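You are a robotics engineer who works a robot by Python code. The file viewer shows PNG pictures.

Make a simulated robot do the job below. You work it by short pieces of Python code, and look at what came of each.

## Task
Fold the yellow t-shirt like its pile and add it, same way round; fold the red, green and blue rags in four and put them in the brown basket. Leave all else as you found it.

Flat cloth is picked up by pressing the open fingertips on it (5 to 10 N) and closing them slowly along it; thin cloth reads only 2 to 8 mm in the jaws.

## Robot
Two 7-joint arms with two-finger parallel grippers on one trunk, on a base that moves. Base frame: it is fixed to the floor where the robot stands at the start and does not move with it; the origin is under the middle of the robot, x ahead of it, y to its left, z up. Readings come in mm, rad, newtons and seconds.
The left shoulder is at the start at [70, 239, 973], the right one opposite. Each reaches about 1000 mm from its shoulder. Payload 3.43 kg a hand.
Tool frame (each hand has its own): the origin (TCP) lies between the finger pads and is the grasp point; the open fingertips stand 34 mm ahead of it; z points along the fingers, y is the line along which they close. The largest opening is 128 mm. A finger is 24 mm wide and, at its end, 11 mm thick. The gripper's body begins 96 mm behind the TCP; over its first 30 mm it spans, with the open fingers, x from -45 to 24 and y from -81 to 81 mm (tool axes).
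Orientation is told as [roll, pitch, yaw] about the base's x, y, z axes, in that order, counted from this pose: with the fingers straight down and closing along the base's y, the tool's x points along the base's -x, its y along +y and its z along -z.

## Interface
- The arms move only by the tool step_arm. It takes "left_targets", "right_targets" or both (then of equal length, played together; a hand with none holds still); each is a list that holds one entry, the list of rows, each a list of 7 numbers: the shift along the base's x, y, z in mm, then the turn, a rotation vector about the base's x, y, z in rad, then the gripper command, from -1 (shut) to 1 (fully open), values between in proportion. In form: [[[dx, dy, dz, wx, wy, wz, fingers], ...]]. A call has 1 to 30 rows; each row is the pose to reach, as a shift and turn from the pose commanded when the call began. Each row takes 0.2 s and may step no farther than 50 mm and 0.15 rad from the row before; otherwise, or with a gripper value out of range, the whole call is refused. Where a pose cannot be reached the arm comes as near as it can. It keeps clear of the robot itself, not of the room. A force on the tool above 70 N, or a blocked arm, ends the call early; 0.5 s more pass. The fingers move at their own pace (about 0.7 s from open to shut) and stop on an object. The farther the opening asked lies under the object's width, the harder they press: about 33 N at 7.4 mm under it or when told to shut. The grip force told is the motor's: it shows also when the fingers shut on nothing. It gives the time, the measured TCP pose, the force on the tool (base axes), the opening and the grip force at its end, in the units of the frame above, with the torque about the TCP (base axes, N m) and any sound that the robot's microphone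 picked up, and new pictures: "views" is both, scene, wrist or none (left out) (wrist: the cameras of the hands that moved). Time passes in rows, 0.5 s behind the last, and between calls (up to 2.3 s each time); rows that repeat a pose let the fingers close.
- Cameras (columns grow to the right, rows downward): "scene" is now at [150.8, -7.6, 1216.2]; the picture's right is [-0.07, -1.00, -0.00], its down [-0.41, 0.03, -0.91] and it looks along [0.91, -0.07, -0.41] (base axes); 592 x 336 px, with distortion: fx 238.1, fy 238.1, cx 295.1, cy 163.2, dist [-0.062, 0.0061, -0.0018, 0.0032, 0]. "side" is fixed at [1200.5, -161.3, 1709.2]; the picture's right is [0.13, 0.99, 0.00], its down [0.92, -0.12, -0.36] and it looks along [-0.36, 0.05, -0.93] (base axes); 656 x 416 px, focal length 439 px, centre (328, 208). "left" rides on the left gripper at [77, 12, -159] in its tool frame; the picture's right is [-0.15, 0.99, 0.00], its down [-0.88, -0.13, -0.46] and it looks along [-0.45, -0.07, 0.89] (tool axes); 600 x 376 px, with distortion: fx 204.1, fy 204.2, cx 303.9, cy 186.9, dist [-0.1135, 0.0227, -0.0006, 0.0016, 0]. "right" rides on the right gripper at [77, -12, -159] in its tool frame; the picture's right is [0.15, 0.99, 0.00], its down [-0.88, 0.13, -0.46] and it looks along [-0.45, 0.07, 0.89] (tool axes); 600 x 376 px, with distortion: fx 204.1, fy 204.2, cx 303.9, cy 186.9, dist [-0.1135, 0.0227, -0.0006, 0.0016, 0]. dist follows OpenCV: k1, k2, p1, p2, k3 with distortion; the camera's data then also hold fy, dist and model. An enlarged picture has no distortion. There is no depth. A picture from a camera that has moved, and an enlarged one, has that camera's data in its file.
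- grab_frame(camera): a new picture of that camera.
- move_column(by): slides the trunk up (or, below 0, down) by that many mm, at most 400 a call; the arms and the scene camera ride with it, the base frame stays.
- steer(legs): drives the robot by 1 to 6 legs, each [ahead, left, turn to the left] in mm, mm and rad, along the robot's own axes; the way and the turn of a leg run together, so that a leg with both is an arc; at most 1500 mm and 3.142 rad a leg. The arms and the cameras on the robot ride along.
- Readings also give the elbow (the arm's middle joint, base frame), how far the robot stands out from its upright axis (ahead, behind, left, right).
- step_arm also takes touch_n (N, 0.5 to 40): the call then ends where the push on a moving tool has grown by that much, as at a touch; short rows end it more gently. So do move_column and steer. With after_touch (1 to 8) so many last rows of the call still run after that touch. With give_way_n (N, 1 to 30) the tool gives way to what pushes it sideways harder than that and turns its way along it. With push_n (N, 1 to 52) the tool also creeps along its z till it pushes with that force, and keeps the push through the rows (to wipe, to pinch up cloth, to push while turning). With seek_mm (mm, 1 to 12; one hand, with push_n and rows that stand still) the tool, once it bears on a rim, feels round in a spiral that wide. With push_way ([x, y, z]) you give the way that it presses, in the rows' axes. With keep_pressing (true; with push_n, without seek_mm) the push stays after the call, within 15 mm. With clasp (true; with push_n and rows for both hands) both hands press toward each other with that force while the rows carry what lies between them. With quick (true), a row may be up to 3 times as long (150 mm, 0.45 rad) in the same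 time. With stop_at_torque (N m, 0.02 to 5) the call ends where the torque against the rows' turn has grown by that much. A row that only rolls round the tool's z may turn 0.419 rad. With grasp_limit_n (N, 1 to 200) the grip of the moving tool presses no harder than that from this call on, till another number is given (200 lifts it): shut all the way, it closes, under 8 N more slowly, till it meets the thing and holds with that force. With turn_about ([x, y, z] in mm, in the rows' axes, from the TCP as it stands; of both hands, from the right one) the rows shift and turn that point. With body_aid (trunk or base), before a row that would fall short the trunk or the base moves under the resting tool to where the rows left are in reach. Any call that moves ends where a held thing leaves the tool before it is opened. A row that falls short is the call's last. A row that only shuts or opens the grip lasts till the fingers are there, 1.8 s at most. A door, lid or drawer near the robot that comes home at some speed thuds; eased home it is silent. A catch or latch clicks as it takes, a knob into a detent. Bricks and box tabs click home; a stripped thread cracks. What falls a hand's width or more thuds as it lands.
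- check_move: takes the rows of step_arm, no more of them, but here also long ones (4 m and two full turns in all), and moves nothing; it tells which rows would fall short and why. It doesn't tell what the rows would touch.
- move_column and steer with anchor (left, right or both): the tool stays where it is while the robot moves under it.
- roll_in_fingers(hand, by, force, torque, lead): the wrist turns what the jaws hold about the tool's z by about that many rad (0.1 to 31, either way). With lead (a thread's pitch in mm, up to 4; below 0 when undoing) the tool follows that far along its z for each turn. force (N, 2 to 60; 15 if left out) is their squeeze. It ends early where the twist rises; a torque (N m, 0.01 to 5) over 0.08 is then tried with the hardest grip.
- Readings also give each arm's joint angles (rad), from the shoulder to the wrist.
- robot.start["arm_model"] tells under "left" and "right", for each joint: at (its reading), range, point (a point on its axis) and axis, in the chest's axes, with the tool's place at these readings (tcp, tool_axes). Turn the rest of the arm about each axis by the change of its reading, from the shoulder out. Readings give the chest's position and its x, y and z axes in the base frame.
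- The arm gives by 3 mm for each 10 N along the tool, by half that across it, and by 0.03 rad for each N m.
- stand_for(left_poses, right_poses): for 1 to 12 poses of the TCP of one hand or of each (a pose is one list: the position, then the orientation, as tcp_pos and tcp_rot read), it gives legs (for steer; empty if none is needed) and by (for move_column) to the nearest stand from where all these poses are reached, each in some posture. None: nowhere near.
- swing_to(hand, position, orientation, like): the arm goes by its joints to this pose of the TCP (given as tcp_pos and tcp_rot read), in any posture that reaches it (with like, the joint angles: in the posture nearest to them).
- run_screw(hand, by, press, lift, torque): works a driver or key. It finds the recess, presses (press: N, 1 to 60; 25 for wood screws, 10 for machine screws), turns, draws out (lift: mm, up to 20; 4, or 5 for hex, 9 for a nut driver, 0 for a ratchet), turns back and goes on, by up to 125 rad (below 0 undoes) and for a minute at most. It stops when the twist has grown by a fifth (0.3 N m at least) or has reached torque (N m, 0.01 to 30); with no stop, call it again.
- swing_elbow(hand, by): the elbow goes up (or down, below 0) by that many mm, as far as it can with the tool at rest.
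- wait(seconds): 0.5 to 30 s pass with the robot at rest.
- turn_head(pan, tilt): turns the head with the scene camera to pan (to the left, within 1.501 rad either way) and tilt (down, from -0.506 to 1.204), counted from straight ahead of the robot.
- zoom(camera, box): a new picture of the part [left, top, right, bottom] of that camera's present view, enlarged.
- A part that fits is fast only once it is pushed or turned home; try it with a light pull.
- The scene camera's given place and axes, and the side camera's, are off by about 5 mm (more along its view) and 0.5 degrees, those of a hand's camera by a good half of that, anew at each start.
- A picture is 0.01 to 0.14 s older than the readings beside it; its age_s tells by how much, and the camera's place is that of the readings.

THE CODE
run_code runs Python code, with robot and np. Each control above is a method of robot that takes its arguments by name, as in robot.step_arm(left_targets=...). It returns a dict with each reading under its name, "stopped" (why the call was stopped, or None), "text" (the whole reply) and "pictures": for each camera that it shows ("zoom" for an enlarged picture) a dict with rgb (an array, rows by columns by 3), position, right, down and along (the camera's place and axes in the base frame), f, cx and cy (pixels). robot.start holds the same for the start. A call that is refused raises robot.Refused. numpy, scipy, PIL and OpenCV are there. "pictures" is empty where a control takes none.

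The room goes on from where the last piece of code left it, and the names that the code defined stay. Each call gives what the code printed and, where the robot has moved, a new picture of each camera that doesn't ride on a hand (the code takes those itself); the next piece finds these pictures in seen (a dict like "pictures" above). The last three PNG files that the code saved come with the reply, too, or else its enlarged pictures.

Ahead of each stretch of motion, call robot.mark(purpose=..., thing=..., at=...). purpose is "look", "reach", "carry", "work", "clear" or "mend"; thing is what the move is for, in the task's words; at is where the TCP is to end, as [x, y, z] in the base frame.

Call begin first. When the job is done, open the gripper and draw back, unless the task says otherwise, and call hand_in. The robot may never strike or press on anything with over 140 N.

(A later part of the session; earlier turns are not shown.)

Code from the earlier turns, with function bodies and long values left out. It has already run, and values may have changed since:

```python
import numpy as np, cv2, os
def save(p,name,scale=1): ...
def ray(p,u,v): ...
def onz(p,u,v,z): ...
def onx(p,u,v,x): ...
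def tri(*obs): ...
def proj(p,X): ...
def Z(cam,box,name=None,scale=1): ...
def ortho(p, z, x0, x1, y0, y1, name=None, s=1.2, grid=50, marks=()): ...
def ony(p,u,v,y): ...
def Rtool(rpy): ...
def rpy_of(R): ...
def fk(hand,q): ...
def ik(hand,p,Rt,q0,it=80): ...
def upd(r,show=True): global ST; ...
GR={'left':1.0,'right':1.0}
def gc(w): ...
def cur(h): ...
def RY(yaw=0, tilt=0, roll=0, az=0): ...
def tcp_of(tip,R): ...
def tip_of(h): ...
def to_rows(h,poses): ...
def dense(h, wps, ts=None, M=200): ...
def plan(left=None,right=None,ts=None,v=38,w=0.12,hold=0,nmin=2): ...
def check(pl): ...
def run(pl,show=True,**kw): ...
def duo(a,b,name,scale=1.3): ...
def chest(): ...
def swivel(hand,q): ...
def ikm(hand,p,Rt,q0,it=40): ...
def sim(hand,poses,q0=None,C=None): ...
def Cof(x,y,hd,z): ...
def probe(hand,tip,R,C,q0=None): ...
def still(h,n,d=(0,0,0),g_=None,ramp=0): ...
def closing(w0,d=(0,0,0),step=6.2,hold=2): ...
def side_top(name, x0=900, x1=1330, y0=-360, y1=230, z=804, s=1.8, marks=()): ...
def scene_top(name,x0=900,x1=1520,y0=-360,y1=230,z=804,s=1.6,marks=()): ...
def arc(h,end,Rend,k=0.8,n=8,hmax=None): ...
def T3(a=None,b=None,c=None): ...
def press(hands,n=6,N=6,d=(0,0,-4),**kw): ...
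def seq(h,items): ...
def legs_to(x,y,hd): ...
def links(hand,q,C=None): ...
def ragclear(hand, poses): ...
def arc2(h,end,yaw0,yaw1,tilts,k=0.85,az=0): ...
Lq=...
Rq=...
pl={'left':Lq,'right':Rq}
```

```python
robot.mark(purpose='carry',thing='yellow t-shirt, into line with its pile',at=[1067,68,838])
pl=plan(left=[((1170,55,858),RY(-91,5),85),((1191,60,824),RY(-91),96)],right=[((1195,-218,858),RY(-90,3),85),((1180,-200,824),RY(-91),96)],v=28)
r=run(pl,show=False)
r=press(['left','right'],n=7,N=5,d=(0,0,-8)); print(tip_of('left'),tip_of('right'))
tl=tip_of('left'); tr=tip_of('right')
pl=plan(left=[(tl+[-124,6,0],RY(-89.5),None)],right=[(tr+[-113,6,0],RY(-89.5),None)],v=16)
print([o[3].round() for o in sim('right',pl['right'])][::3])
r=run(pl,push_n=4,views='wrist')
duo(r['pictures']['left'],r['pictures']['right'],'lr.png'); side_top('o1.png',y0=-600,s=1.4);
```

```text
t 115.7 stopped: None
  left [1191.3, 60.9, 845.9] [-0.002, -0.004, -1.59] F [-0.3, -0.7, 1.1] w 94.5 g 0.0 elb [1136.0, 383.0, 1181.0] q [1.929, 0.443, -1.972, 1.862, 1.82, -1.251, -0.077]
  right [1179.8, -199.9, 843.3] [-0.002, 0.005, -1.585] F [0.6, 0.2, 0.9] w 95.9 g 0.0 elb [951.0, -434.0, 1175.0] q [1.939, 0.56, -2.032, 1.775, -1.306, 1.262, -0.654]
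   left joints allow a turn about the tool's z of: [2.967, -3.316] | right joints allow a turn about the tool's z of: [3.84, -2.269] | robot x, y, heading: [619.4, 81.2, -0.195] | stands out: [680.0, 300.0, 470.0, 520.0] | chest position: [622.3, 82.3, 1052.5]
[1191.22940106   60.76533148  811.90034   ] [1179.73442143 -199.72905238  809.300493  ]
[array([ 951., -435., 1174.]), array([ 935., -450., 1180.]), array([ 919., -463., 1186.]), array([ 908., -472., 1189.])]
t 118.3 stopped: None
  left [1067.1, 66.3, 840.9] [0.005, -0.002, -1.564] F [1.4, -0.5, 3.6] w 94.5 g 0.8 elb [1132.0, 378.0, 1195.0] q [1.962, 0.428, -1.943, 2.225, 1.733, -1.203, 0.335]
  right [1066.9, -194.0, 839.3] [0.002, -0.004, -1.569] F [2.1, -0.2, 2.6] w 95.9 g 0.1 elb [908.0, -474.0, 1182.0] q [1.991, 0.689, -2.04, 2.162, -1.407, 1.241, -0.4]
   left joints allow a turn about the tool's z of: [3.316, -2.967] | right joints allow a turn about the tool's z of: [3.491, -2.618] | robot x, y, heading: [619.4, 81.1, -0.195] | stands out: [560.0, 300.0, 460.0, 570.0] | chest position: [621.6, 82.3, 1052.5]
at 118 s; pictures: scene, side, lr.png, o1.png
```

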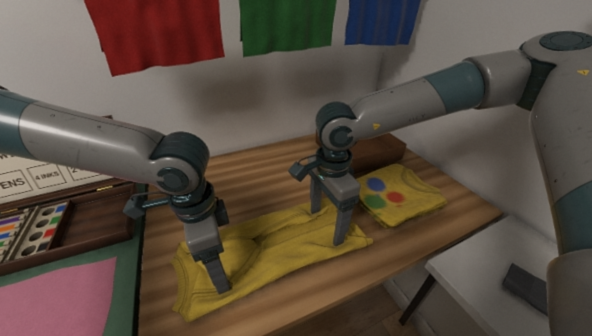

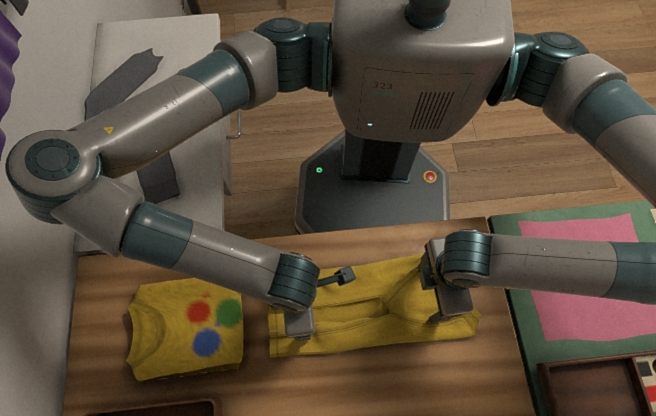

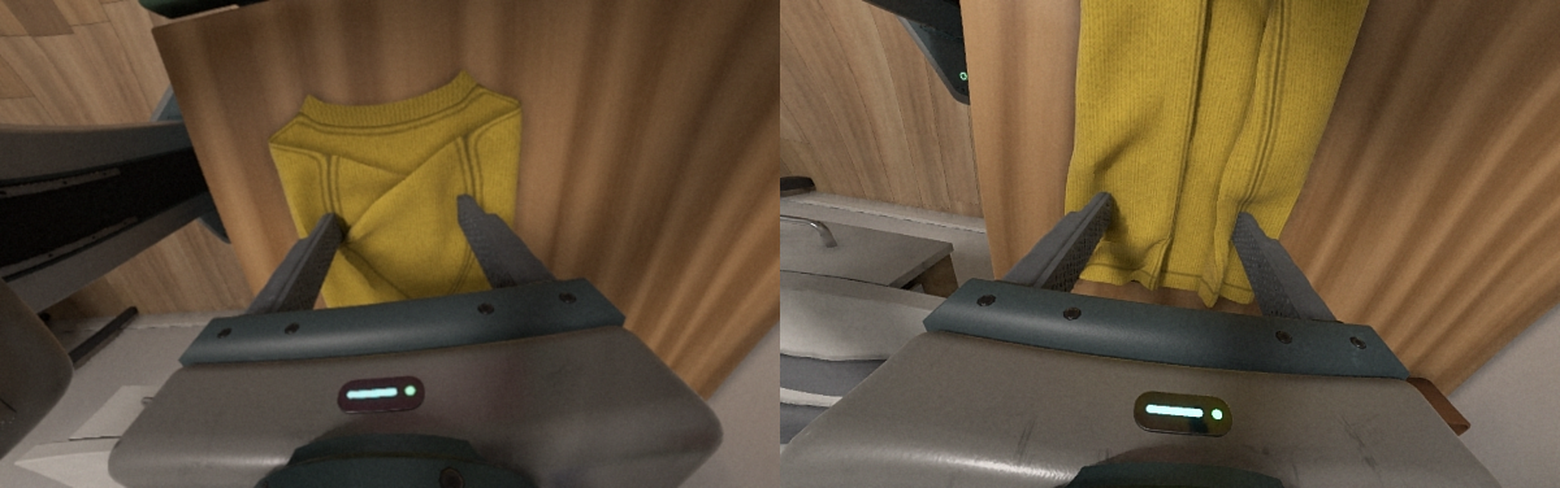

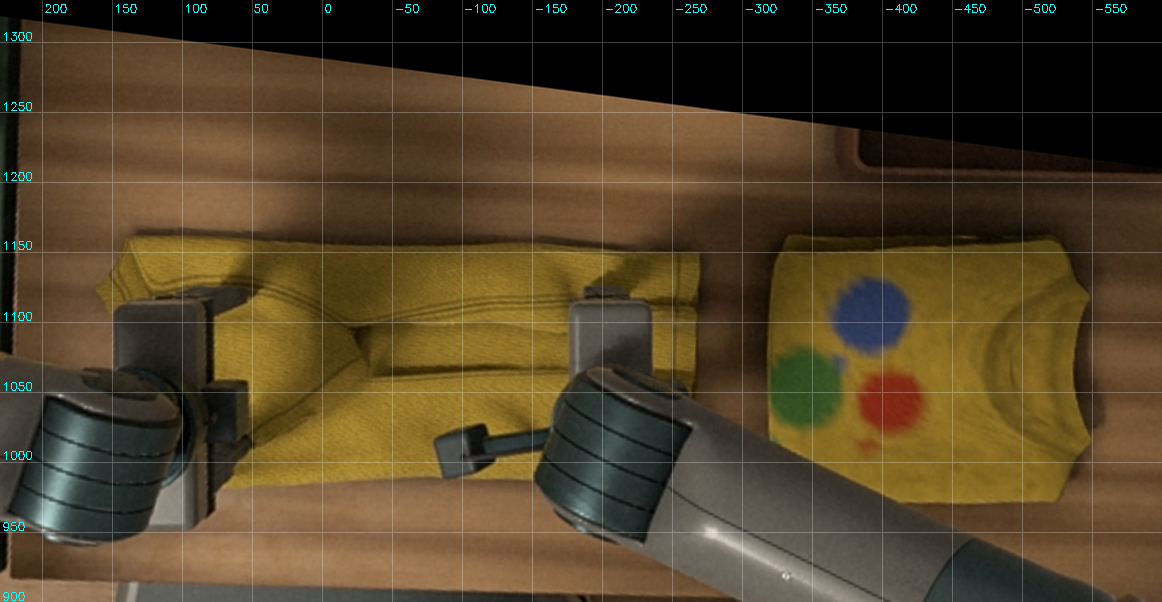

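```python
def chain(hand,items,C,q0=None):
    q=q0
    for nm,tip,Rr in items:
        q,ep,er,el=probe(hand,tip,Rr,C,q); print('   ',hand[0],nm,ep,er,el,q)
for bx,by,hd,zc in ((619,81,-0.9,1052),(610,100,-0.95,1052),(630,70,-0.8,1052),(600,60,-0.85,1052)):
    C=Cof(bx,by,hd,zc); print(bx,by,hd,zc)
    chain('right',[('now',(1067,-194,850),RY(-90)),('hem',(1005,-245,802),RY(-180,12)),('apex',(1005,-380,960),RY(-180,12)),('end a',(1005,-478,840),RY(-180,12)),('sh',(997,-120,802),RY(-180,10)),('end b',(997,-495,865),RY(-180,10))],C)
    chain('left',[('now',(1190,-20,860),RY(-120)),('hem',(1130,-245,802),RY(-180,-6)),('apex',(1130,-380,960),RY(-180,-6)),('end a',(1130,-478,840),RY(-180,-6)),('sh',(1140,-120,802),RY(-180,-3)),('end b',(1140,-495,865),RY(-180,-3))],C)
```

```text
619 81 -0.9 1052
    r now 0 0.0 [ 794. -387. 1169.] [ 1.86 -0.12 -1.73  1.53 -1.27  1.39 -0.86]
    r hem 0 0.0 [ 712. -458. 1179.] [ 1.89  0.13 -1.89  1.95 -1.53  1.07  0.91]
    r apex 0 0.0 [ 627. -482. 1234.] [ 2.03  0.32 -1.76  1.67 -1.22  1.31  0.41]
    r end a 0 0.0 [ 616. -516. 1154.] [ 1.84  0.39 -1.86  1.56 -1.36  1.19  0.22]
    r sh 0 0.0 [ 785. -396. 1173.] [ 1.87 -0.09 -1.78  2.   -1.55  1.17  1.19]
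    r end b 0 0.0 [ 613. -517. 1154.] [ 1.83  0.4  -1.79  1.5  -1.34  1.31  0.16]
    l now 0 0.0 [1249.  313. 1136.] [ 2.2   1.25 -2.08  2.24  1.78 -1.53 -0.25]
    l hem 0 0.0 [1257.   70. 1145.] [ 1.87  0.7  -1.96  1.84  1.85 -1.29 -1.2 ]
    l apex 0 0.0 [1185.  -44. 1209.] [ 1.98  0.37 -1.84  1.26  2.07 -1.57 -1.4 ]
    l end a 0 0.0 [1132. -141. 1125.] [ 1.76  0.13 -1.88  0.85  2.   -1.49 -1.57]
    l sh 0 0.0 [1270.  189. 1147.] [ 1.98  0.97 -2.05  2.17  1.74 -1.31 -1.13]
    l end b 0 0.0 [1106. -160. 1134.] [ 1.78  0.05 -1.89  0.71  1.99 -1.54 -1.62]
610 100 -0.95 1052
    r now 0 0.0 [ 776. -363. 1158.] [ 1.83 -0.17 -1.71  1.44 -1.28  1.43 -0.95]
    r hem 0 0.0 [ 689. -444. 1151.] [ 1.81  0.11 -1.81  1.86 -1.54  1.15  0.8 ]
    r apex 0 0.0 [ 621. -461. 1210.] [ 1.96  0.26 -1.67  1.56 -1.26  1.38  0.34]
    r end a 0 0.0 [ 612. -489. 1130.] [ 1.77  0.32 -1.76  1.42 -1.39  1.27  0.13]
    r sh 0 0.0 [ 758. -388. 1145.] [ 1.8  -0.1  -1.73  1.93 -1.57  1.24  1.09]
    r end b 0 0.0 [ 612. -488. 1134.] [ 1.77  0.31 -1.71  1.36 -1.38  1.37  0.08]
    l now 0 0.0 [1248.  313. 1129.] [ 2.21  1.29 -2.09  2.22  1.77 -1.56 -0.26]
    l hem 0 0.0 [1251.   72. 1143.] [ 1.88  0.74 -1.97  1.81  1.85 -1.3  -1.21]
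    l apex 0 0.0 [1178.  -43. 1206.] [ 1.98  0.4  -1.85  1.22  2.06 -1.58 -1.42]
    l end a 0 0.0 [1119. -142. 1121.] [ 1.75  0.15 -1.88  0.78  2.   -1.51 -1.6 ]
    l sh 0 0.0 [1266.  191. 1141.] [ 1.98  1.01 -2.05  2.14  1.74 -1.33 -1.14]
    l end b 0 0.0 [1090. -163. 1127.] [ 1.77  0.07 -1.89  0.62  1.99 -1.56 -1.67]
630 70 -0.8 1052
    r now 0 0.0 [ 817. -410. 1193.] [ 1.92 -0.02 -1.8   1.67 -1.23  1.32 -0.77]
    r hem 0 0.0 [ 745. -456. 1233.] [ 2.04  0.17 -2.06  2.07 -1.51  0.91  1.03]
    r apex 0 0.0 [ 634. -493. 1274.] [ 2.18  0.43 -1.94  1.81 -1.14  1.18  0.46]
    r end a 0 0.0 [ 628. -534. 1195.] [ 1.98  0.51 -2.06  1.72 -1.3   1.06  0.29]
    r sh 0 0.0 [ 817. -384. 1232.] [ 2.03 -0.06 -1.92  2.1  -1.51  0.98  1.32]
    r end b 0 0.0 [ 621. -535. 1197.] [ 1.98  0.53 -2.    1.66 -1.26  1.17  0.23]
    l now 0 0.0 [1248.  312. 1158.] [ 2.15  1.12 -2.05  2.23  1.8  -1.47 -0.26]
    l hem 0 0.0 [1255.   71. 1142.] [ 1.84  0.58 -1.91  1.8   1.85 -1.3  -1.2 ]
    l apex 0 0.0 [1180.  -43. 1206.] [ 1.95  0.25 -1.79  1.21  2.06 -1.59 -1.41]
    l end a 0 0.0 [1120. -142. 1118.] [ 1.74 -0.01 -1.83  0.77  1.99 -1.52 -1.6 ]
    l sh 0 0.0 [1270.  188. 1149.] [ 1.93  0.85 -1.99  2.14  1.75 -1.3  -1.13]
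    l end b 0 0.0 [1090. -163. 1123.] [ 1.75 -0.1  -1.83  0.6   1.95 -1.58 -1.67]
600 60 -0.85 1052
    r now 0 0.0 [ 800. -396. 1168.] [ 1.86 -0.13 -1.73  1.51 -1.27  1.4  -0.83]
    r hem 0 0.0 [ 724. -471. 1178.] [ 1.89  0.12 -1.88  1.94 -1.54  1.09  0.96]
    r apex 0 0.0 [ 634. -503. 1233.] [ 2.03  0.33 -1.75  1.69 -1.23  1.32  0.47]
    r end a 0 0.0 [ 620. -539. 1154.] [ 1.84  0.41 -1.85  1.59 -1.38  1.2   0.3 ]
    r sh 0 0.0 [ 795. -405. 1164.] [ 1.85 -0.11 -1.76  1.97 -1.56  1.2   1.23]
    r end b 0 0.0 [ 616. -542. 1149.] [ 1.82  0.42 -1.76  1.54 -1.38  1.33  0.24]
    l now 0 0.0 [1220.  317. 1137.] [ 2.19  1.24 -2.08  2.19  1.78 -1.53 -0.34]
    l hem 0 0.0 [1237.   76. 1144.] [ 1.87  0.69 -1.96  1.81  1.86 -1.3  -1.26]
    l apex 0 0.0 [1168.  -43. 1209.] [ 1.98  0.35 -1.84  1.24  2.07 -1.58 -1.45]
    l end a 0 0.0 [1117. -143. 1124.] [ 1.76  0.11 -1.88  0.84  2.01 -1.5  -1.61]
    l sh 0 0.0 [1245.  197. 1147.] [ 1.98  0.96 -2.05  2.13  1.75 -1.31 -1.21]
    l end b 0 0.0 [1092. -163. 1133.] [ 1.78  0.03 -1.89  0.7   2.   -1.54 -1.67]
at 118 s; pictures: none, as the robot has not moved
```

```python
robot.mark(purpose='reach',thing='yellow t-shirt, hem',at=[1130,-243,838])
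pl=plan(left=[((1072,62,845),RY(-92),90),((1180,-20,868),RY(-130),40)],right=[((1067,-194,840),RY(-92),90),((1055,-200,858),RY(-115,3),40)],ts=[0.3,1])
r=run(pl,show=False)
r=upd(robot.steer(legs=legs_to(610,100,-0.95),anchor='both'))
pl=plan(left=[((1160,-160,860),RY(-165,-4),38),((1130,-243,832),RY(-180,-6),38)],right=[((1015,-230,855),RY(-160,10),38),((1005,-243,832),RY(-180,12),38)],w=0.14)
check(pl)
side_top('o1.png',y0=-600,s=1.4);
```

```text
t 127.6 stopped: None
  left [1179.3, -23.5, 900.9] [-0.005, 0.0, -2.278] F [-0.8, -0.5, -0.3] w 39.8 g 0.0 elb [1259.0, 305.0, 1122.0] q [2.124, 1.283, -1.939, 2.262, 1.792, -1.604, -0.365]
  right [1051.7, -202.3, 890.9] [0.049, 0.023, -2.012] F [0.2, -0.3, 0.2] w 39.8 g 0.2 elb [751.0, -372.0, 1197.0] q [1.934, -0.106, -1.784, 1.573, -1.236, 1.288, -0.483]
   robot x, y, heading: [615.6, 104.1, -0.962] | stands out: [570.0, 300.0, 720.0, 300.0] | chest position: [619.9, 102.3, 1052.7]
11 rows; every row is in reach
at 128 s; pictures: scene, side, o1.png
```

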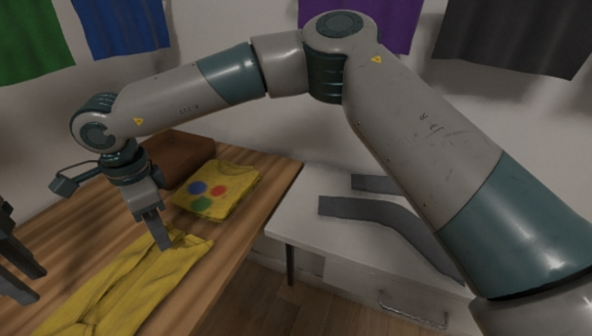

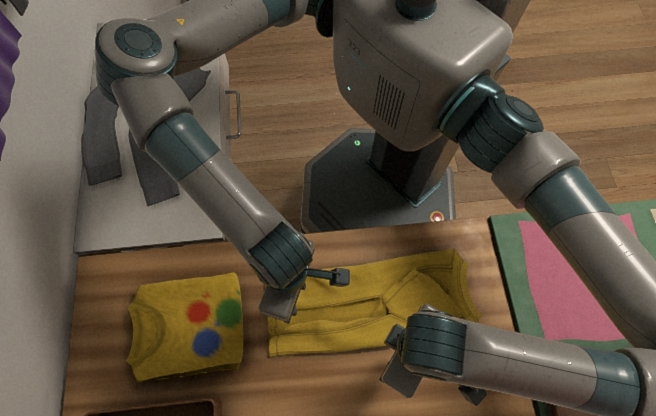

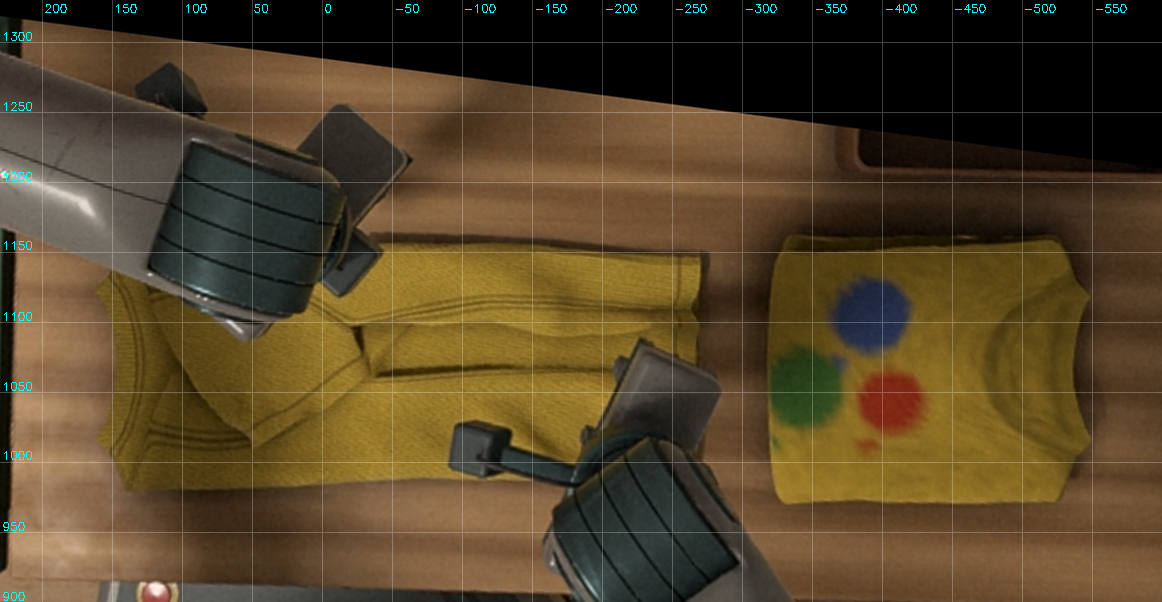

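```python
pl=plan(left=[((1158,-160,860),RY(-165,-4),38),((1128,-242,826),RY(-180,-6),38)],right=[((1015,-230,855),RY(-160,10),38),((1005,-242,826),RY(-180,12),38)],w=0.14)
r=run(pl,views='wrist')
zl=Z('left',[150,50,470,251]); zr=Z('right',[150,50,470,251]); duo(zl,zr,'lr.png')
ortho(zl,807,940,1200,-350,-150,'o1.png',s=3,grid=25,marks=[tip_of('left'),tip_of('right')])
ortho(zr,807,940,1200,-350,-150,'o2.png',s=3,grid=25,marks=[tip_of('left'),tip_of('right')]);
```

```text
t 131.1 stopped: None
  left [1130.8, -243.0, 860.2] [-0.003, -0.105, -3.142] F [-0.2, 0.0, 0.3] w 37.1 g 0.1 elb [1260.0, 77.0, 1138.0] q [1.855, 0.761, -1.855, 1.836, 1.84, -1.396, -1.161]
  right [997.2, -242.9, 858.7] [0.002, 0.209, 3.14] F [-0.7, 0.3, 0.7] w 36.7 g 0.0 elb [687.0, -410.9, 1229.0] q [2.021, 0.065, -1.963, 1.883, -1.381, 0.962, 0.771]
   left joints allow a turn about the tool's z of: [1.745, -4.363] | right joints allow a turn about the tool's z of: [2.793, -3.665] | robot x, y, heading: [615.6, 104.1, -0.962] | stands out: [670.0, 300.0, 590.0, 310.0] | chest position: [619.5, 101.0, 1053.0]
at 131 s; pictures: scene, side, lr.png, o1.png, o2.png
```

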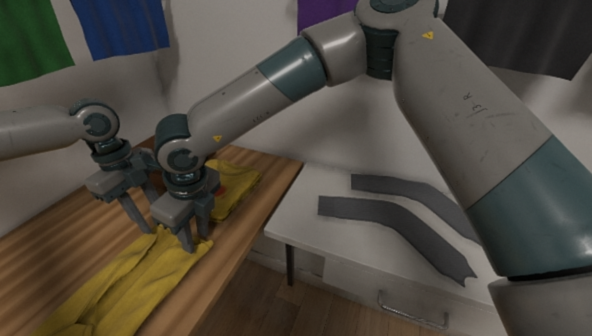

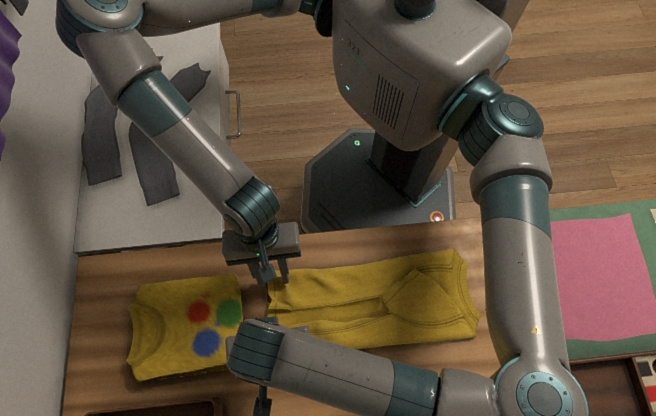

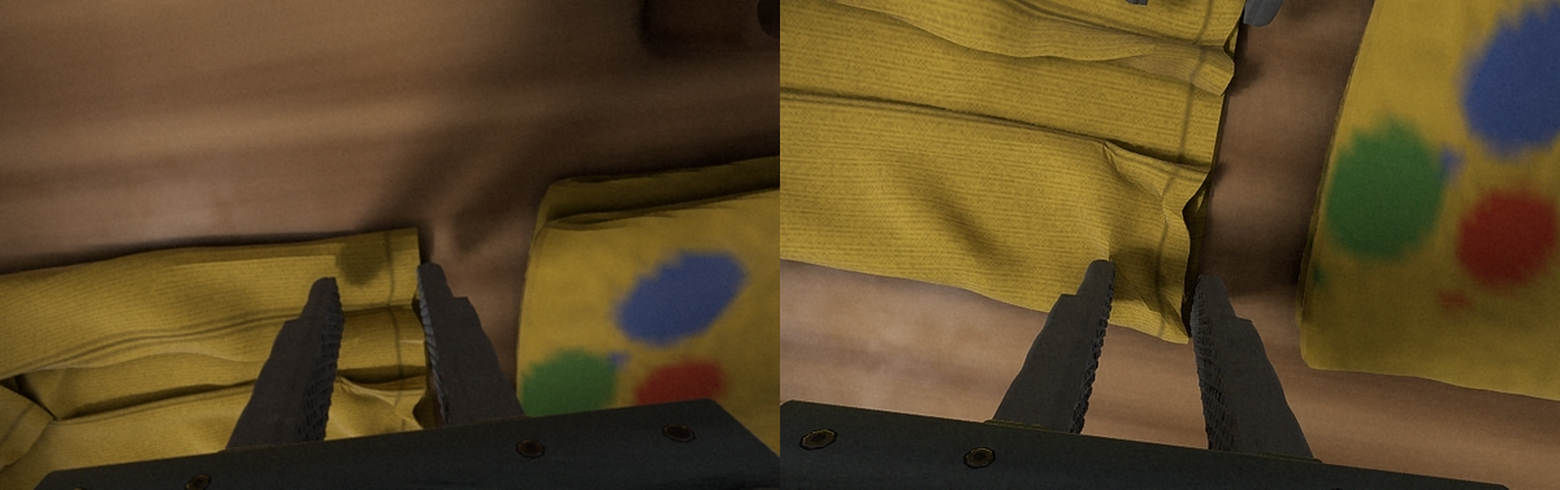

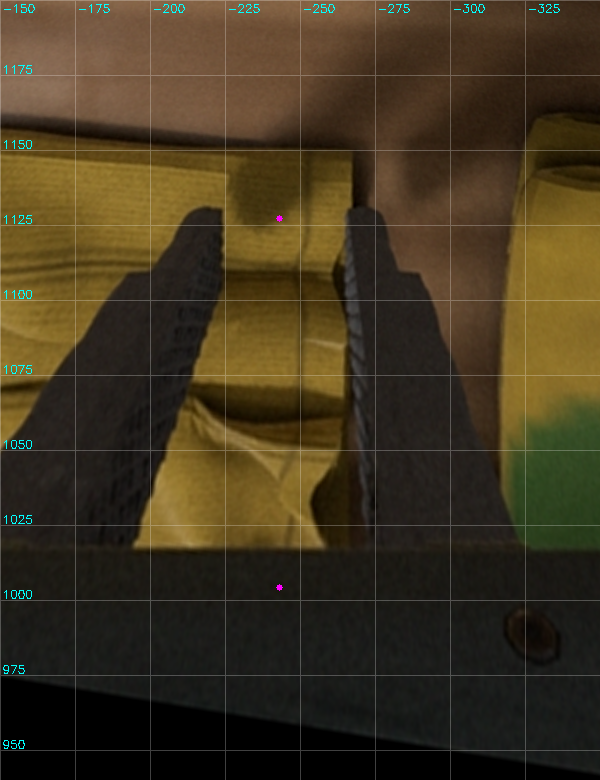

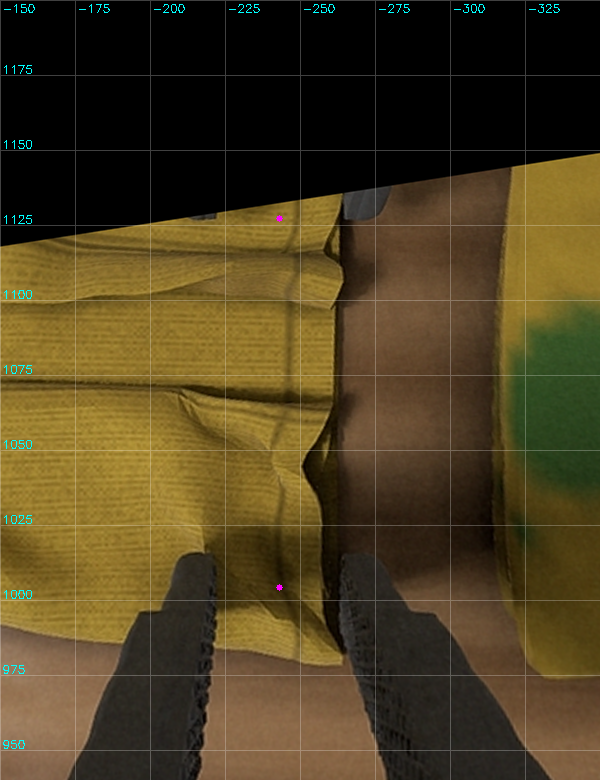

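```python
r=upd(robot.step_arm(left_targets=[still('left',9,(0,4,-14),ramp=2)],right_targets=[still('right',9,(0,10,-13),ramp=2)],push_n=8,push_way=[0,0,-1]))
print(tip_of('left'),tip_of('right'))
r=upd(robot.step_arm(left_targets=[closing(37,(0,16,0),step=5.5)],right_targets=[closing(37,(0,16,0),step=5.5)],push_n=8,push_way=[0,0,-1],views='wrist'))
GR['left']=GR['right']=-1.0
zl=Z('left',[150,50,470,251]); zr=Z('right',[150,50,470,251]); duo(zl,zr,'lr.png'); Z('scene',[110,170,290,290],'a.png',1.8); print(tip_of('left'),tip_of('right'))
```

```text
t 133.1 stopped: None
  left [1130.5, -239.4, 839.4] [0.002, -0.101, 3.142] F [-1.1, 0.4, 8.0] w 37.1 g 0.0 elb [1262.0, 79.0, 1125.0] q [1.819, 0.77, -1.862, 1.852, 1.801, -1.368, -1.154]
  right [997.0, -232.5, 838.4] [0.0, 0.211, 3.14] F [-0.1, 0.3, 7.1] w 37.1 g 0.3 elb [698.0, -408.0, 1218.0] q [1.997, 0.04, -1.984, 1.895, -1.429, 0.935, 0.824]
   left joints allow a turn about the tool's z of: [1.745, -4.363] | right joints allow a turn about the tool's z of: [2.618, -3.84] | robot x, y, heading: [615.6, 104.1, -0.962] | stands out: [660.0, 300.0, 600.0, 310.0] | chest position: [618.6, 101.8, 1053.1]
[1127.07187024 -239.4693964   805.57333728] [1004.12087707 -232.5113411   805.15405316]
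t 135.1 stopped: None
  left [1130.7, -224.0, 839.3] [0.01, -0.105, 3.14] F [-0.5, -2.2, 8.1] w 6.5 g 8.6 elb [1267.0, 96.0, 1124.0] q [1.822, 0.81, -1.859, 1.902, 1.789, -1.363, -1.141]
  right [996.7, -217.4, 838.2] [0.007, 0.215, 3.142] F [0.3, -2.4, 6.9] w 4.8 g 4.8 elb [706.0, -400.0, 1222.0] q [2.005, 0.014, -1.979, 1.916, -1.449, 0.934, 0.876]
   left joints allow a turn about the tool's z of: [1.745, -4.363] | right joints allow a turn about the tool's z of: [2.443, -3.84] | robot x, y, heading: [615.6, 104.0, -0.962] | stands out: [650.0, 300.0, 610.0, 310.0] | chest position: [618.6, 101.5, 1053.1]
[1127.13619746 -224.33431886  805.48894349] [1003.95373119 -217.63504329  804.98361641]
at 135 s; pictures: scene, side, lr.png, a.png
```

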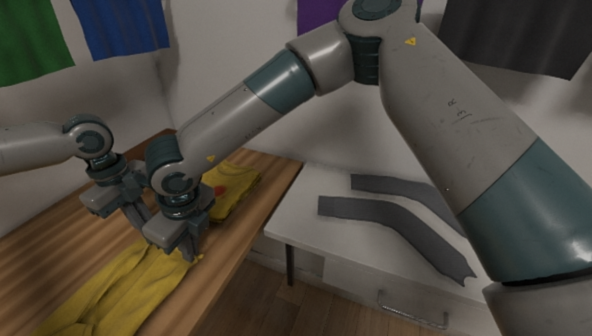

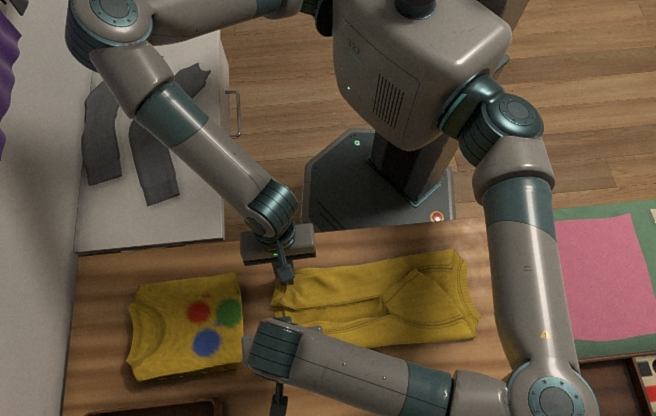

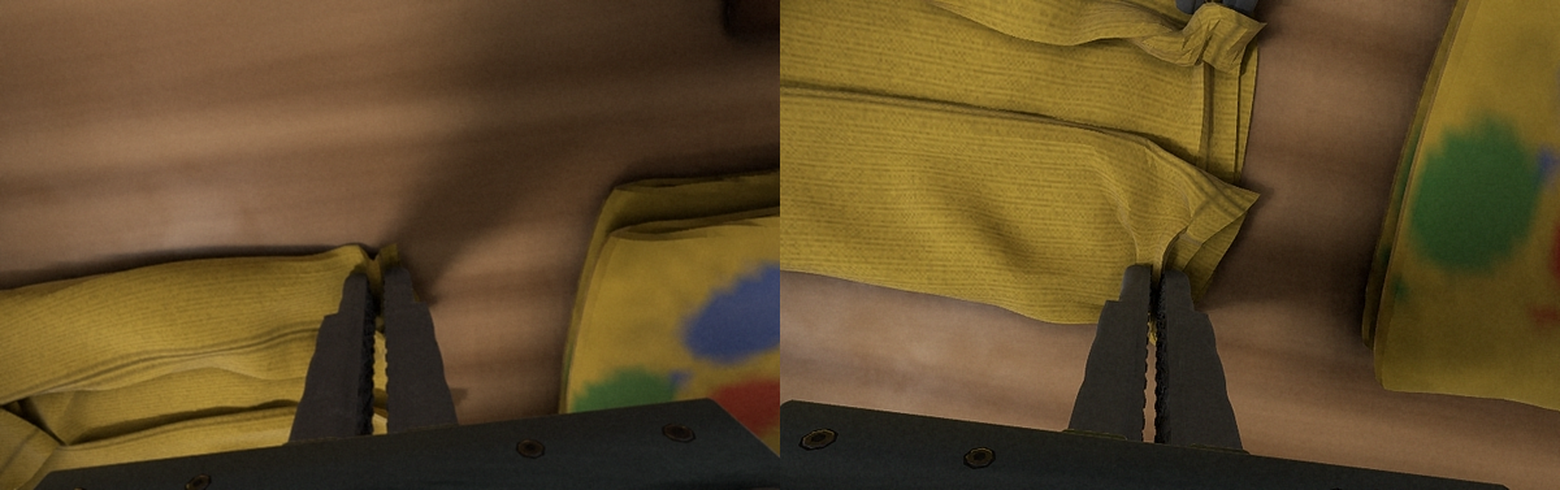

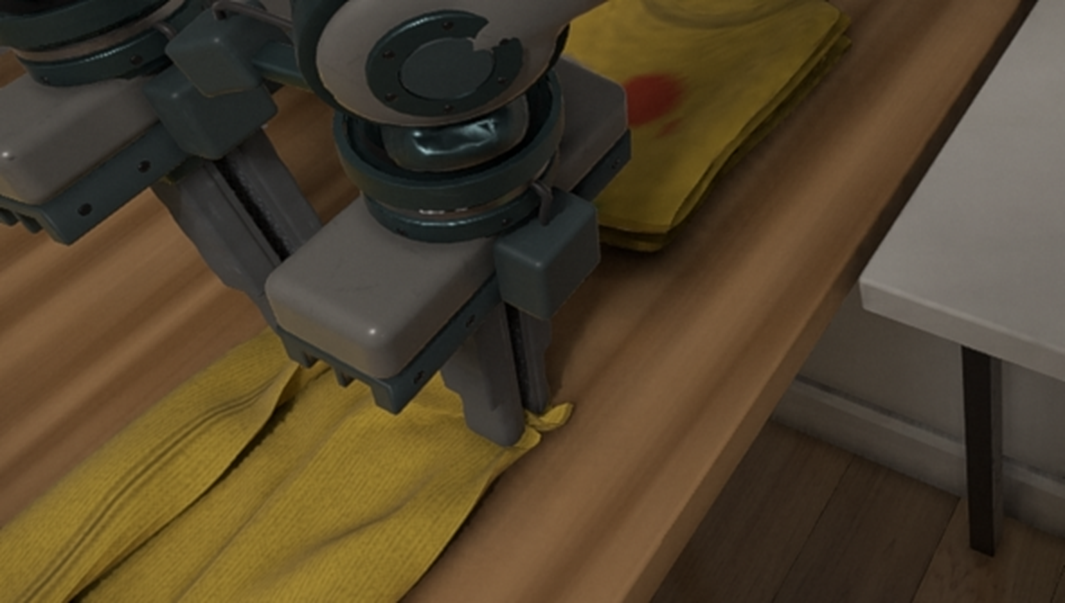

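```python
robot.mark(purpose='carry',thing='yellow t-shirt, hem onto its pile',at=[1132,-471,876])
RL=RY(-180,-6); RR=RY(-180,12)
wp=[(-226,825),(-250,880),(-305,935),(-370,955)]
pl=plan(left=[((1128,y_,z_),RL,None) for y_,z_ in wp],right=[((1004,y_+4,z_),RR,None) for y_,z_ in wp],v=24)
for h_ in pl: pl[h_]=[(cur(h_)[0],cur(h_)[1],-1.0)]+pl[h_]
check(pl); print([o[3].round() for o in sim('right',pl['right'])][::4])
r=run(pl,views='wrist')
duo(r['pictures']['left'],r['pictures']['right'],'lr.png'); Z('scene',[90,130,330,300],'a.png',1.8); Z('side',[120,210,460,416],'b.png',1.6);
```

```text
13 rows; every row is in reach
[array([ 706., -400., 1219.]), array([ 676., -407., 1247.]), array([ 638., -422., 1260.]), array([ 619., -437., 1251.])]
t 138.2 stopped: None
  left [1131.9, -369.0, 985.4] [-0.012, -0.105, -3.142] F [-1.1, 0.6, 0.0] w 6.1 g 7.5 elb [1196.0, -33.0, 1191.0] q [1.936, 0.449, -1.754, 1.302, 1.993, -1.623, -1.342]
  right [996.6, -366.0, 984.5] [-0.009, 0.206, 3.138] F [0.2, 1.1, -0.3] w 4.4 g 3.7 elb [616.0, -441.0, 1247.0] q [2.066, 0.244, -1.824, 1.614, -1.157, 1.239, 0.335]
   left joints allow a turn about the tool's z of: [1.571, -4.712] | right joints allow a turn about the tool's z of: [3.316, -3.316] | robot x, y, heading: [615.6, 104.1, -0.962] | stands out: [770.0, 300.0, 480.0, 380.0] | chest position: [619.2, 100.1, 1053.1]
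at 138 s; pictures: scene, side, lr.png, a.png, b.png
```

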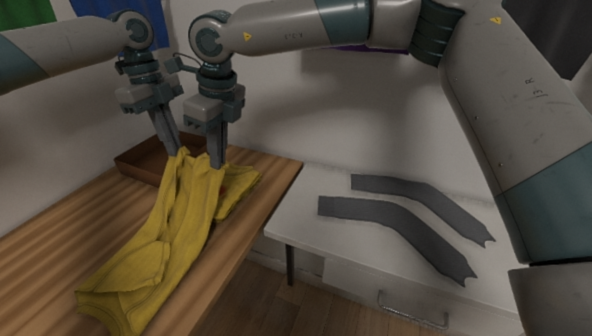

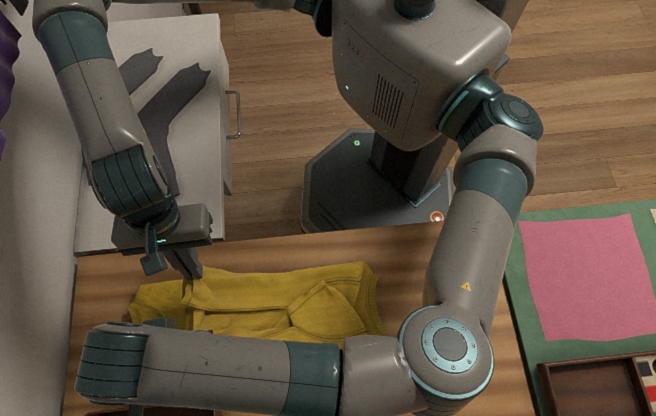

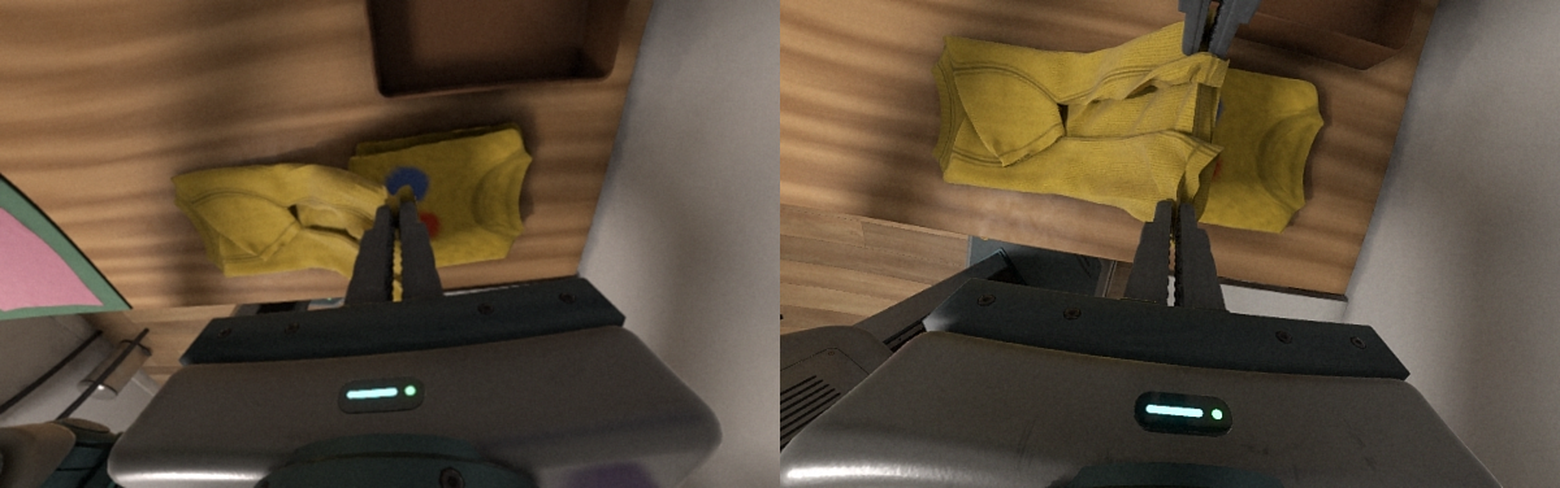

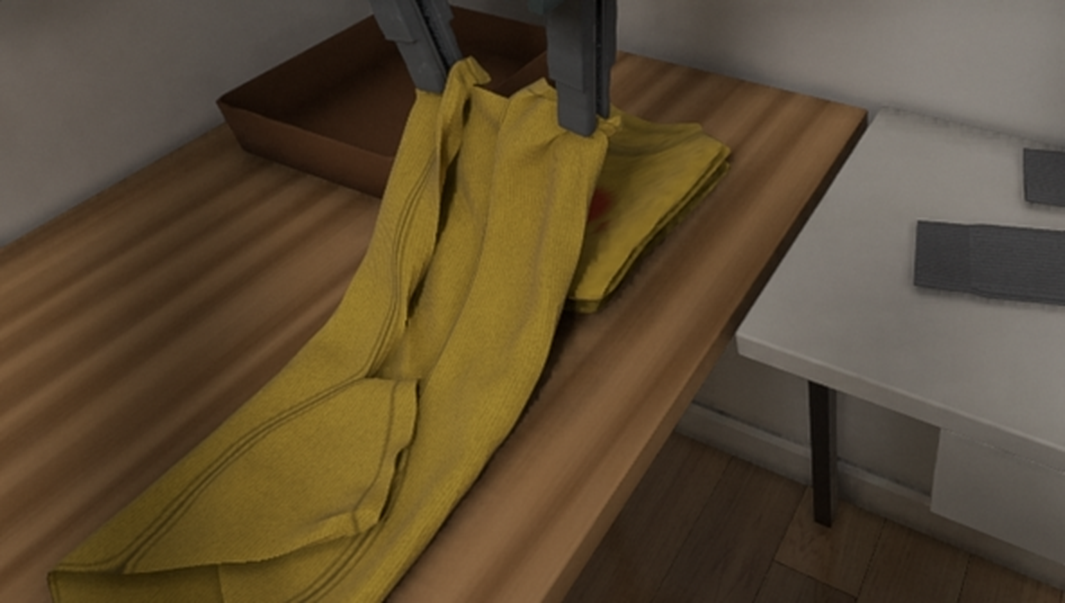

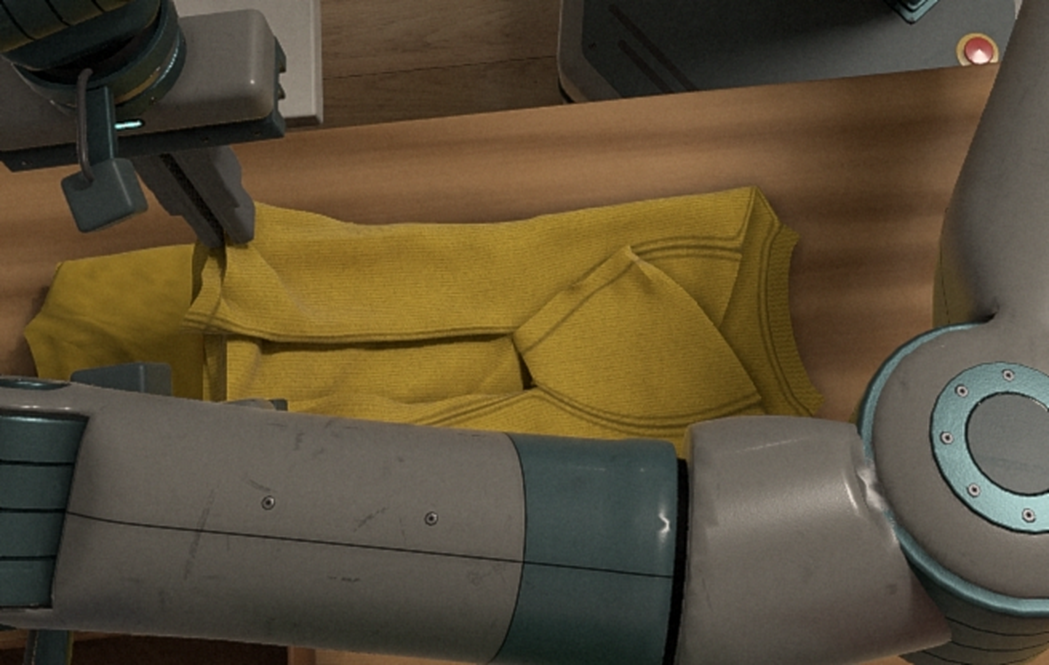

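```python
wp=[(-415,925),(-452,880),(-471,845)]
pl=plan(left=[((1130,y_,z_),RL,None) for y_,z_ in wp],right=[((1006,y_+4,z_),RR,None) for y_,z_ in wp],v=22)
check(pl); print([o[3].round() for o in sim('right',pl['right'])][::2])
r=run(pl,views='wrist')
zl=Z('left',[100,30,470,262]); zr=Z('right',[100,30,470,262]); duo(zl,zr,'lr.png'); Z('scene',[110,130,310,270],'a.png',1.8)
ortho(r['pictures']['right'],838,930,1230,-580,-50,'o2.png',s=2,grid=25,marks=[tip_of('left'),tip_of('right')]);
```

```text
9 rows; every row is in reach
[array([ 619., -444., 1242.]), array([ 617., -453., 1226.]), array([ 615., -463., 1204.]), array([ 616., -471., 1181.]), array([ 617., -475., 1168.])]
t 140.5 stopped: None
  left [1132.6, -469.9, 881.9] [0.0, -0.103, -3.142] F [-0.2, 1.6, 4.5] w 6.5 g 8.2 elb [1139.0, -128.0, 1119.0] q [1.742, 0.204, -1.77, 0.885, 1.904, -1.543, -1.522]
  right [999.2, -465.8, 881.0] [0.0, 0.21, -3.142] F [0.8, 2.1, 3.7] w 4.8 g 3.4 elb [614.0, -473.0, 1173.0] q [1.887, 0.29, -1.916, 1.463, -1.269, 1.155, 0.136]
   left joints allow a turn about the tool's z of: [1.396, -4.712] | right joints allow a turn about the tool's z of: [3.142, -3.142] | robot x, y, heading: [615.6, 104.1, -0.962] | stands out: [850.0, 300.0, 380.0, 410.0] | chest position: [618.5, 100.6, 1053.1]
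at 141 s; pictures: scene, side, lr.png, a.png, o2.png
```

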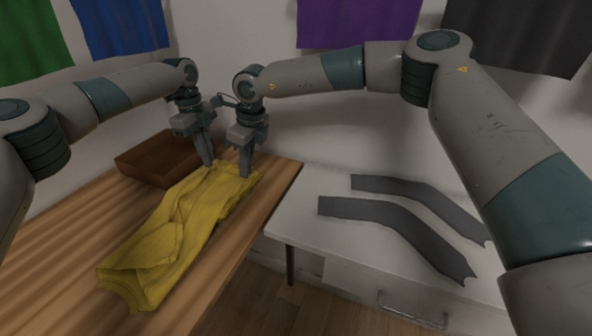

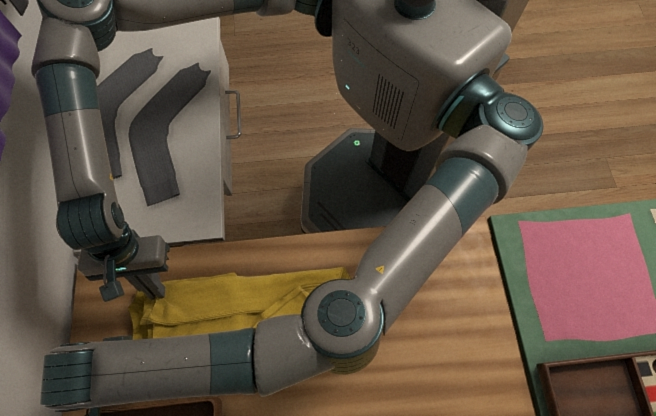

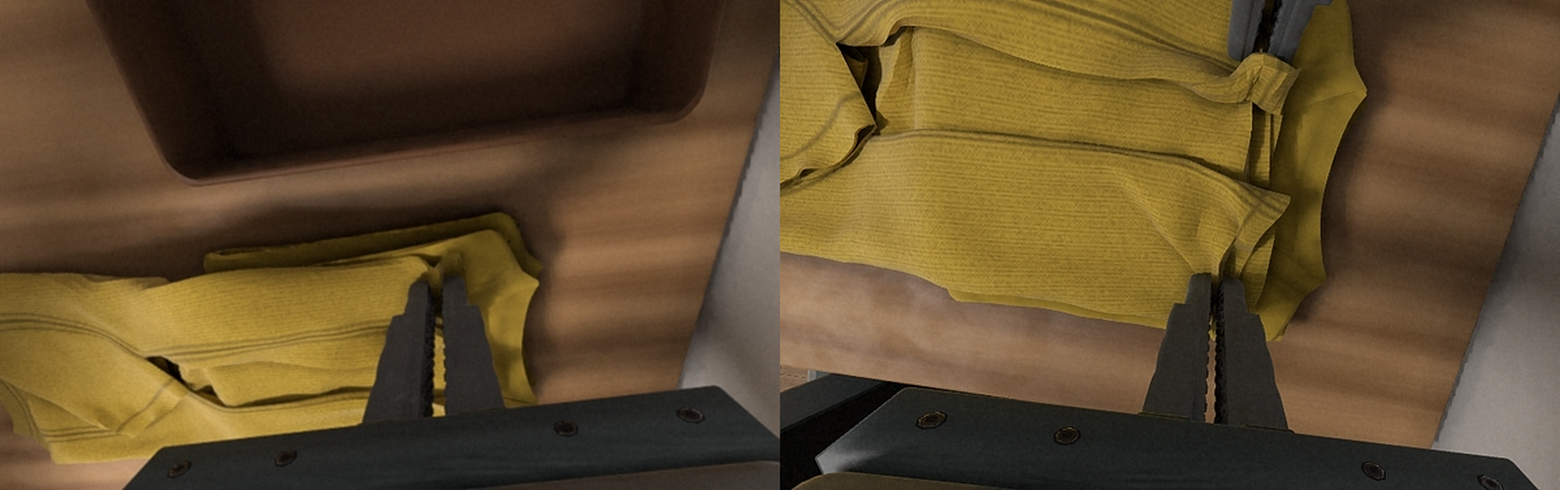

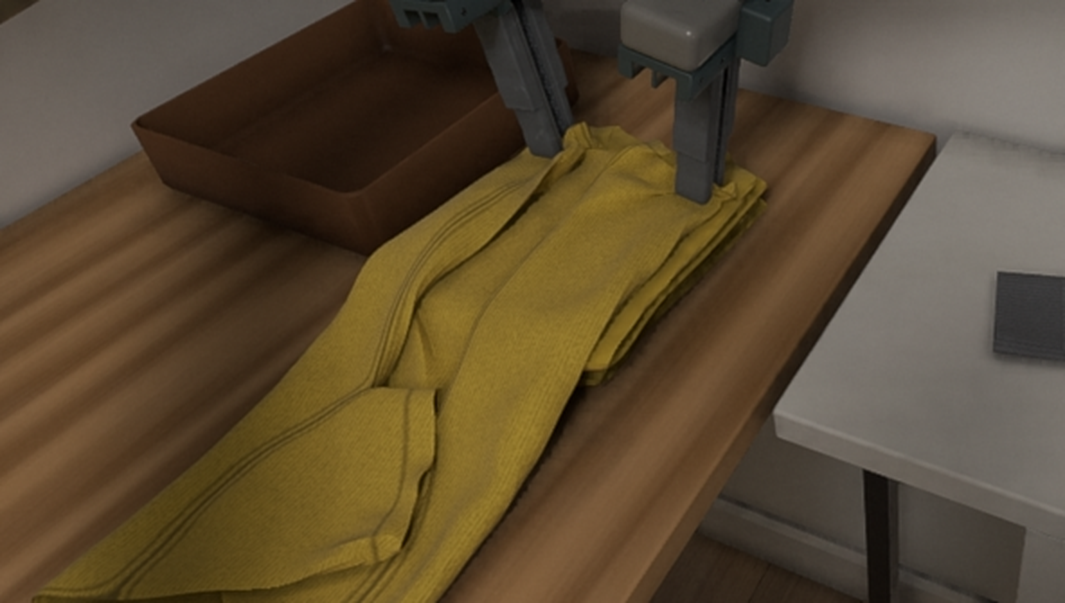

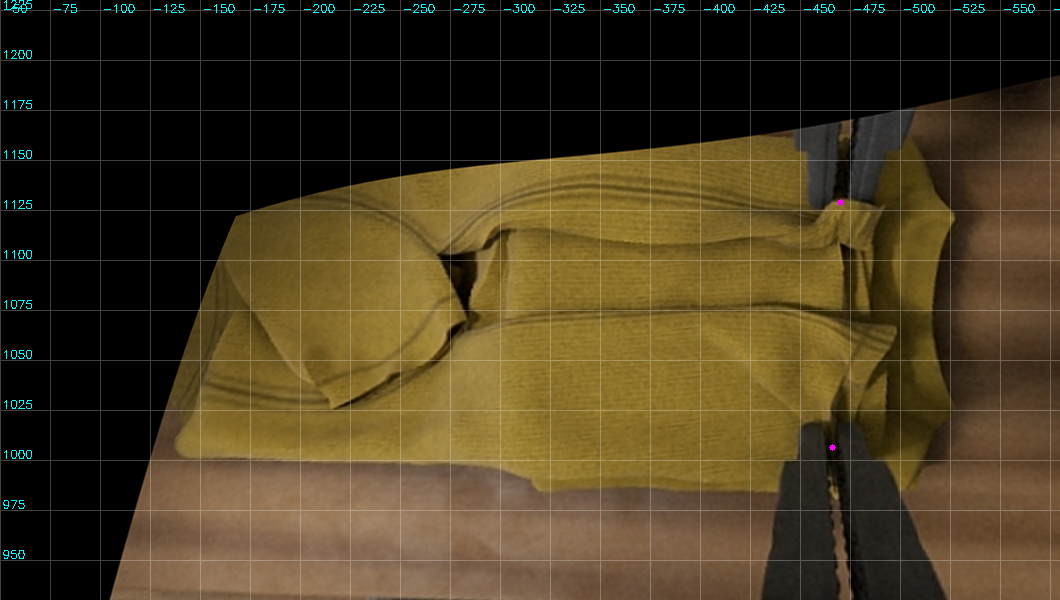

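```python
robot.mark(purpose='clear',thing='yellow t-shirt, hem',at=[1132,-487,920])
rows=[[0,-0.46*w_,0.8,0,0,0,gc(w_+5)] for w_ in (4,11,18,25,32,36)]
rows+=[rows[-1],[0,-17,10,0,0,0,gc(41)],[0,-15,32,0,0,0,gc(41)]]
r=upd(robot.step_arm(left_targets=[rows],right_targets=[rows]),show=False); GR['left']=GR['right']=gc(41)
robot.mark(purpose='reach',thing='yellow t-shirt, shoulders',at=[1143,-135,838])
pl=plan(left=[((1133,-400,895),RL,40),((1138,-220,872),RY(-180,-4),38),((1140,-140,845),RY(-180,-3),38)],
        right=[((1004,-400,895),RR,40),((999,-220,872),RY(-180,11),38),((998,-140,845),RY(-180,10),38)],ts=[0.25,0.75,1])
check(pl)
r=run(pl,views='wrist')
zl=Z('left',[100,30,470,262]); zr=Z('right',[100,30,470,262]); duo(r['pictures']['left'],r['pictures']['right'],'lr.png')
ortho(r['pictures']['right'],807,940,1200,-330,-50,'o2.png',s=3,grid=25,marks=[tip_of('left'),tip_of('right')])
ortho(r['pictures']['left'],807,940,1200,-330,-50,'o1.png',s=3,grid=25,marks=[tip_of('left'),tip_of('right')]);
```

```text
12 rows; every row is in reach
t 147.4 stopped: None
  left [1143.2, -139.8, 879.2] [0.0, -0.056, -3.138] F [-0.4, -0.6, 0.7] w 37.4 g 0.1 elb [1273.0, 177.0, 1137.0] q [1.93, 0.991, -1.848, 2.1, 1.798, -1.471, -1.108]
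  right [992.9, -138.9, 878.4] [-0.002, 0.175, -3.136] F [0.6, -0.4, 0.0] w 37.7 g 0.1 elb [732.0, -358.0, 1252.0] q [2.08, -0.091, -1.862, 1.936, -1.335, 1.0, 0.97]
   left joints allow a turn about the tool's z of: [1.92, -4.189] | right joints allow a turn about the tool's z of: [2.269, -4.014] | robot x, y, heading: [615.6, 104.1, -0.962] | stands out: [580.0, 300.0, 660.0, 300.0] | chest position: [619.7, 101.9, 1053.1]
at 147 s; pictures: scene, side, lr.png, o2.png, o1.png
```

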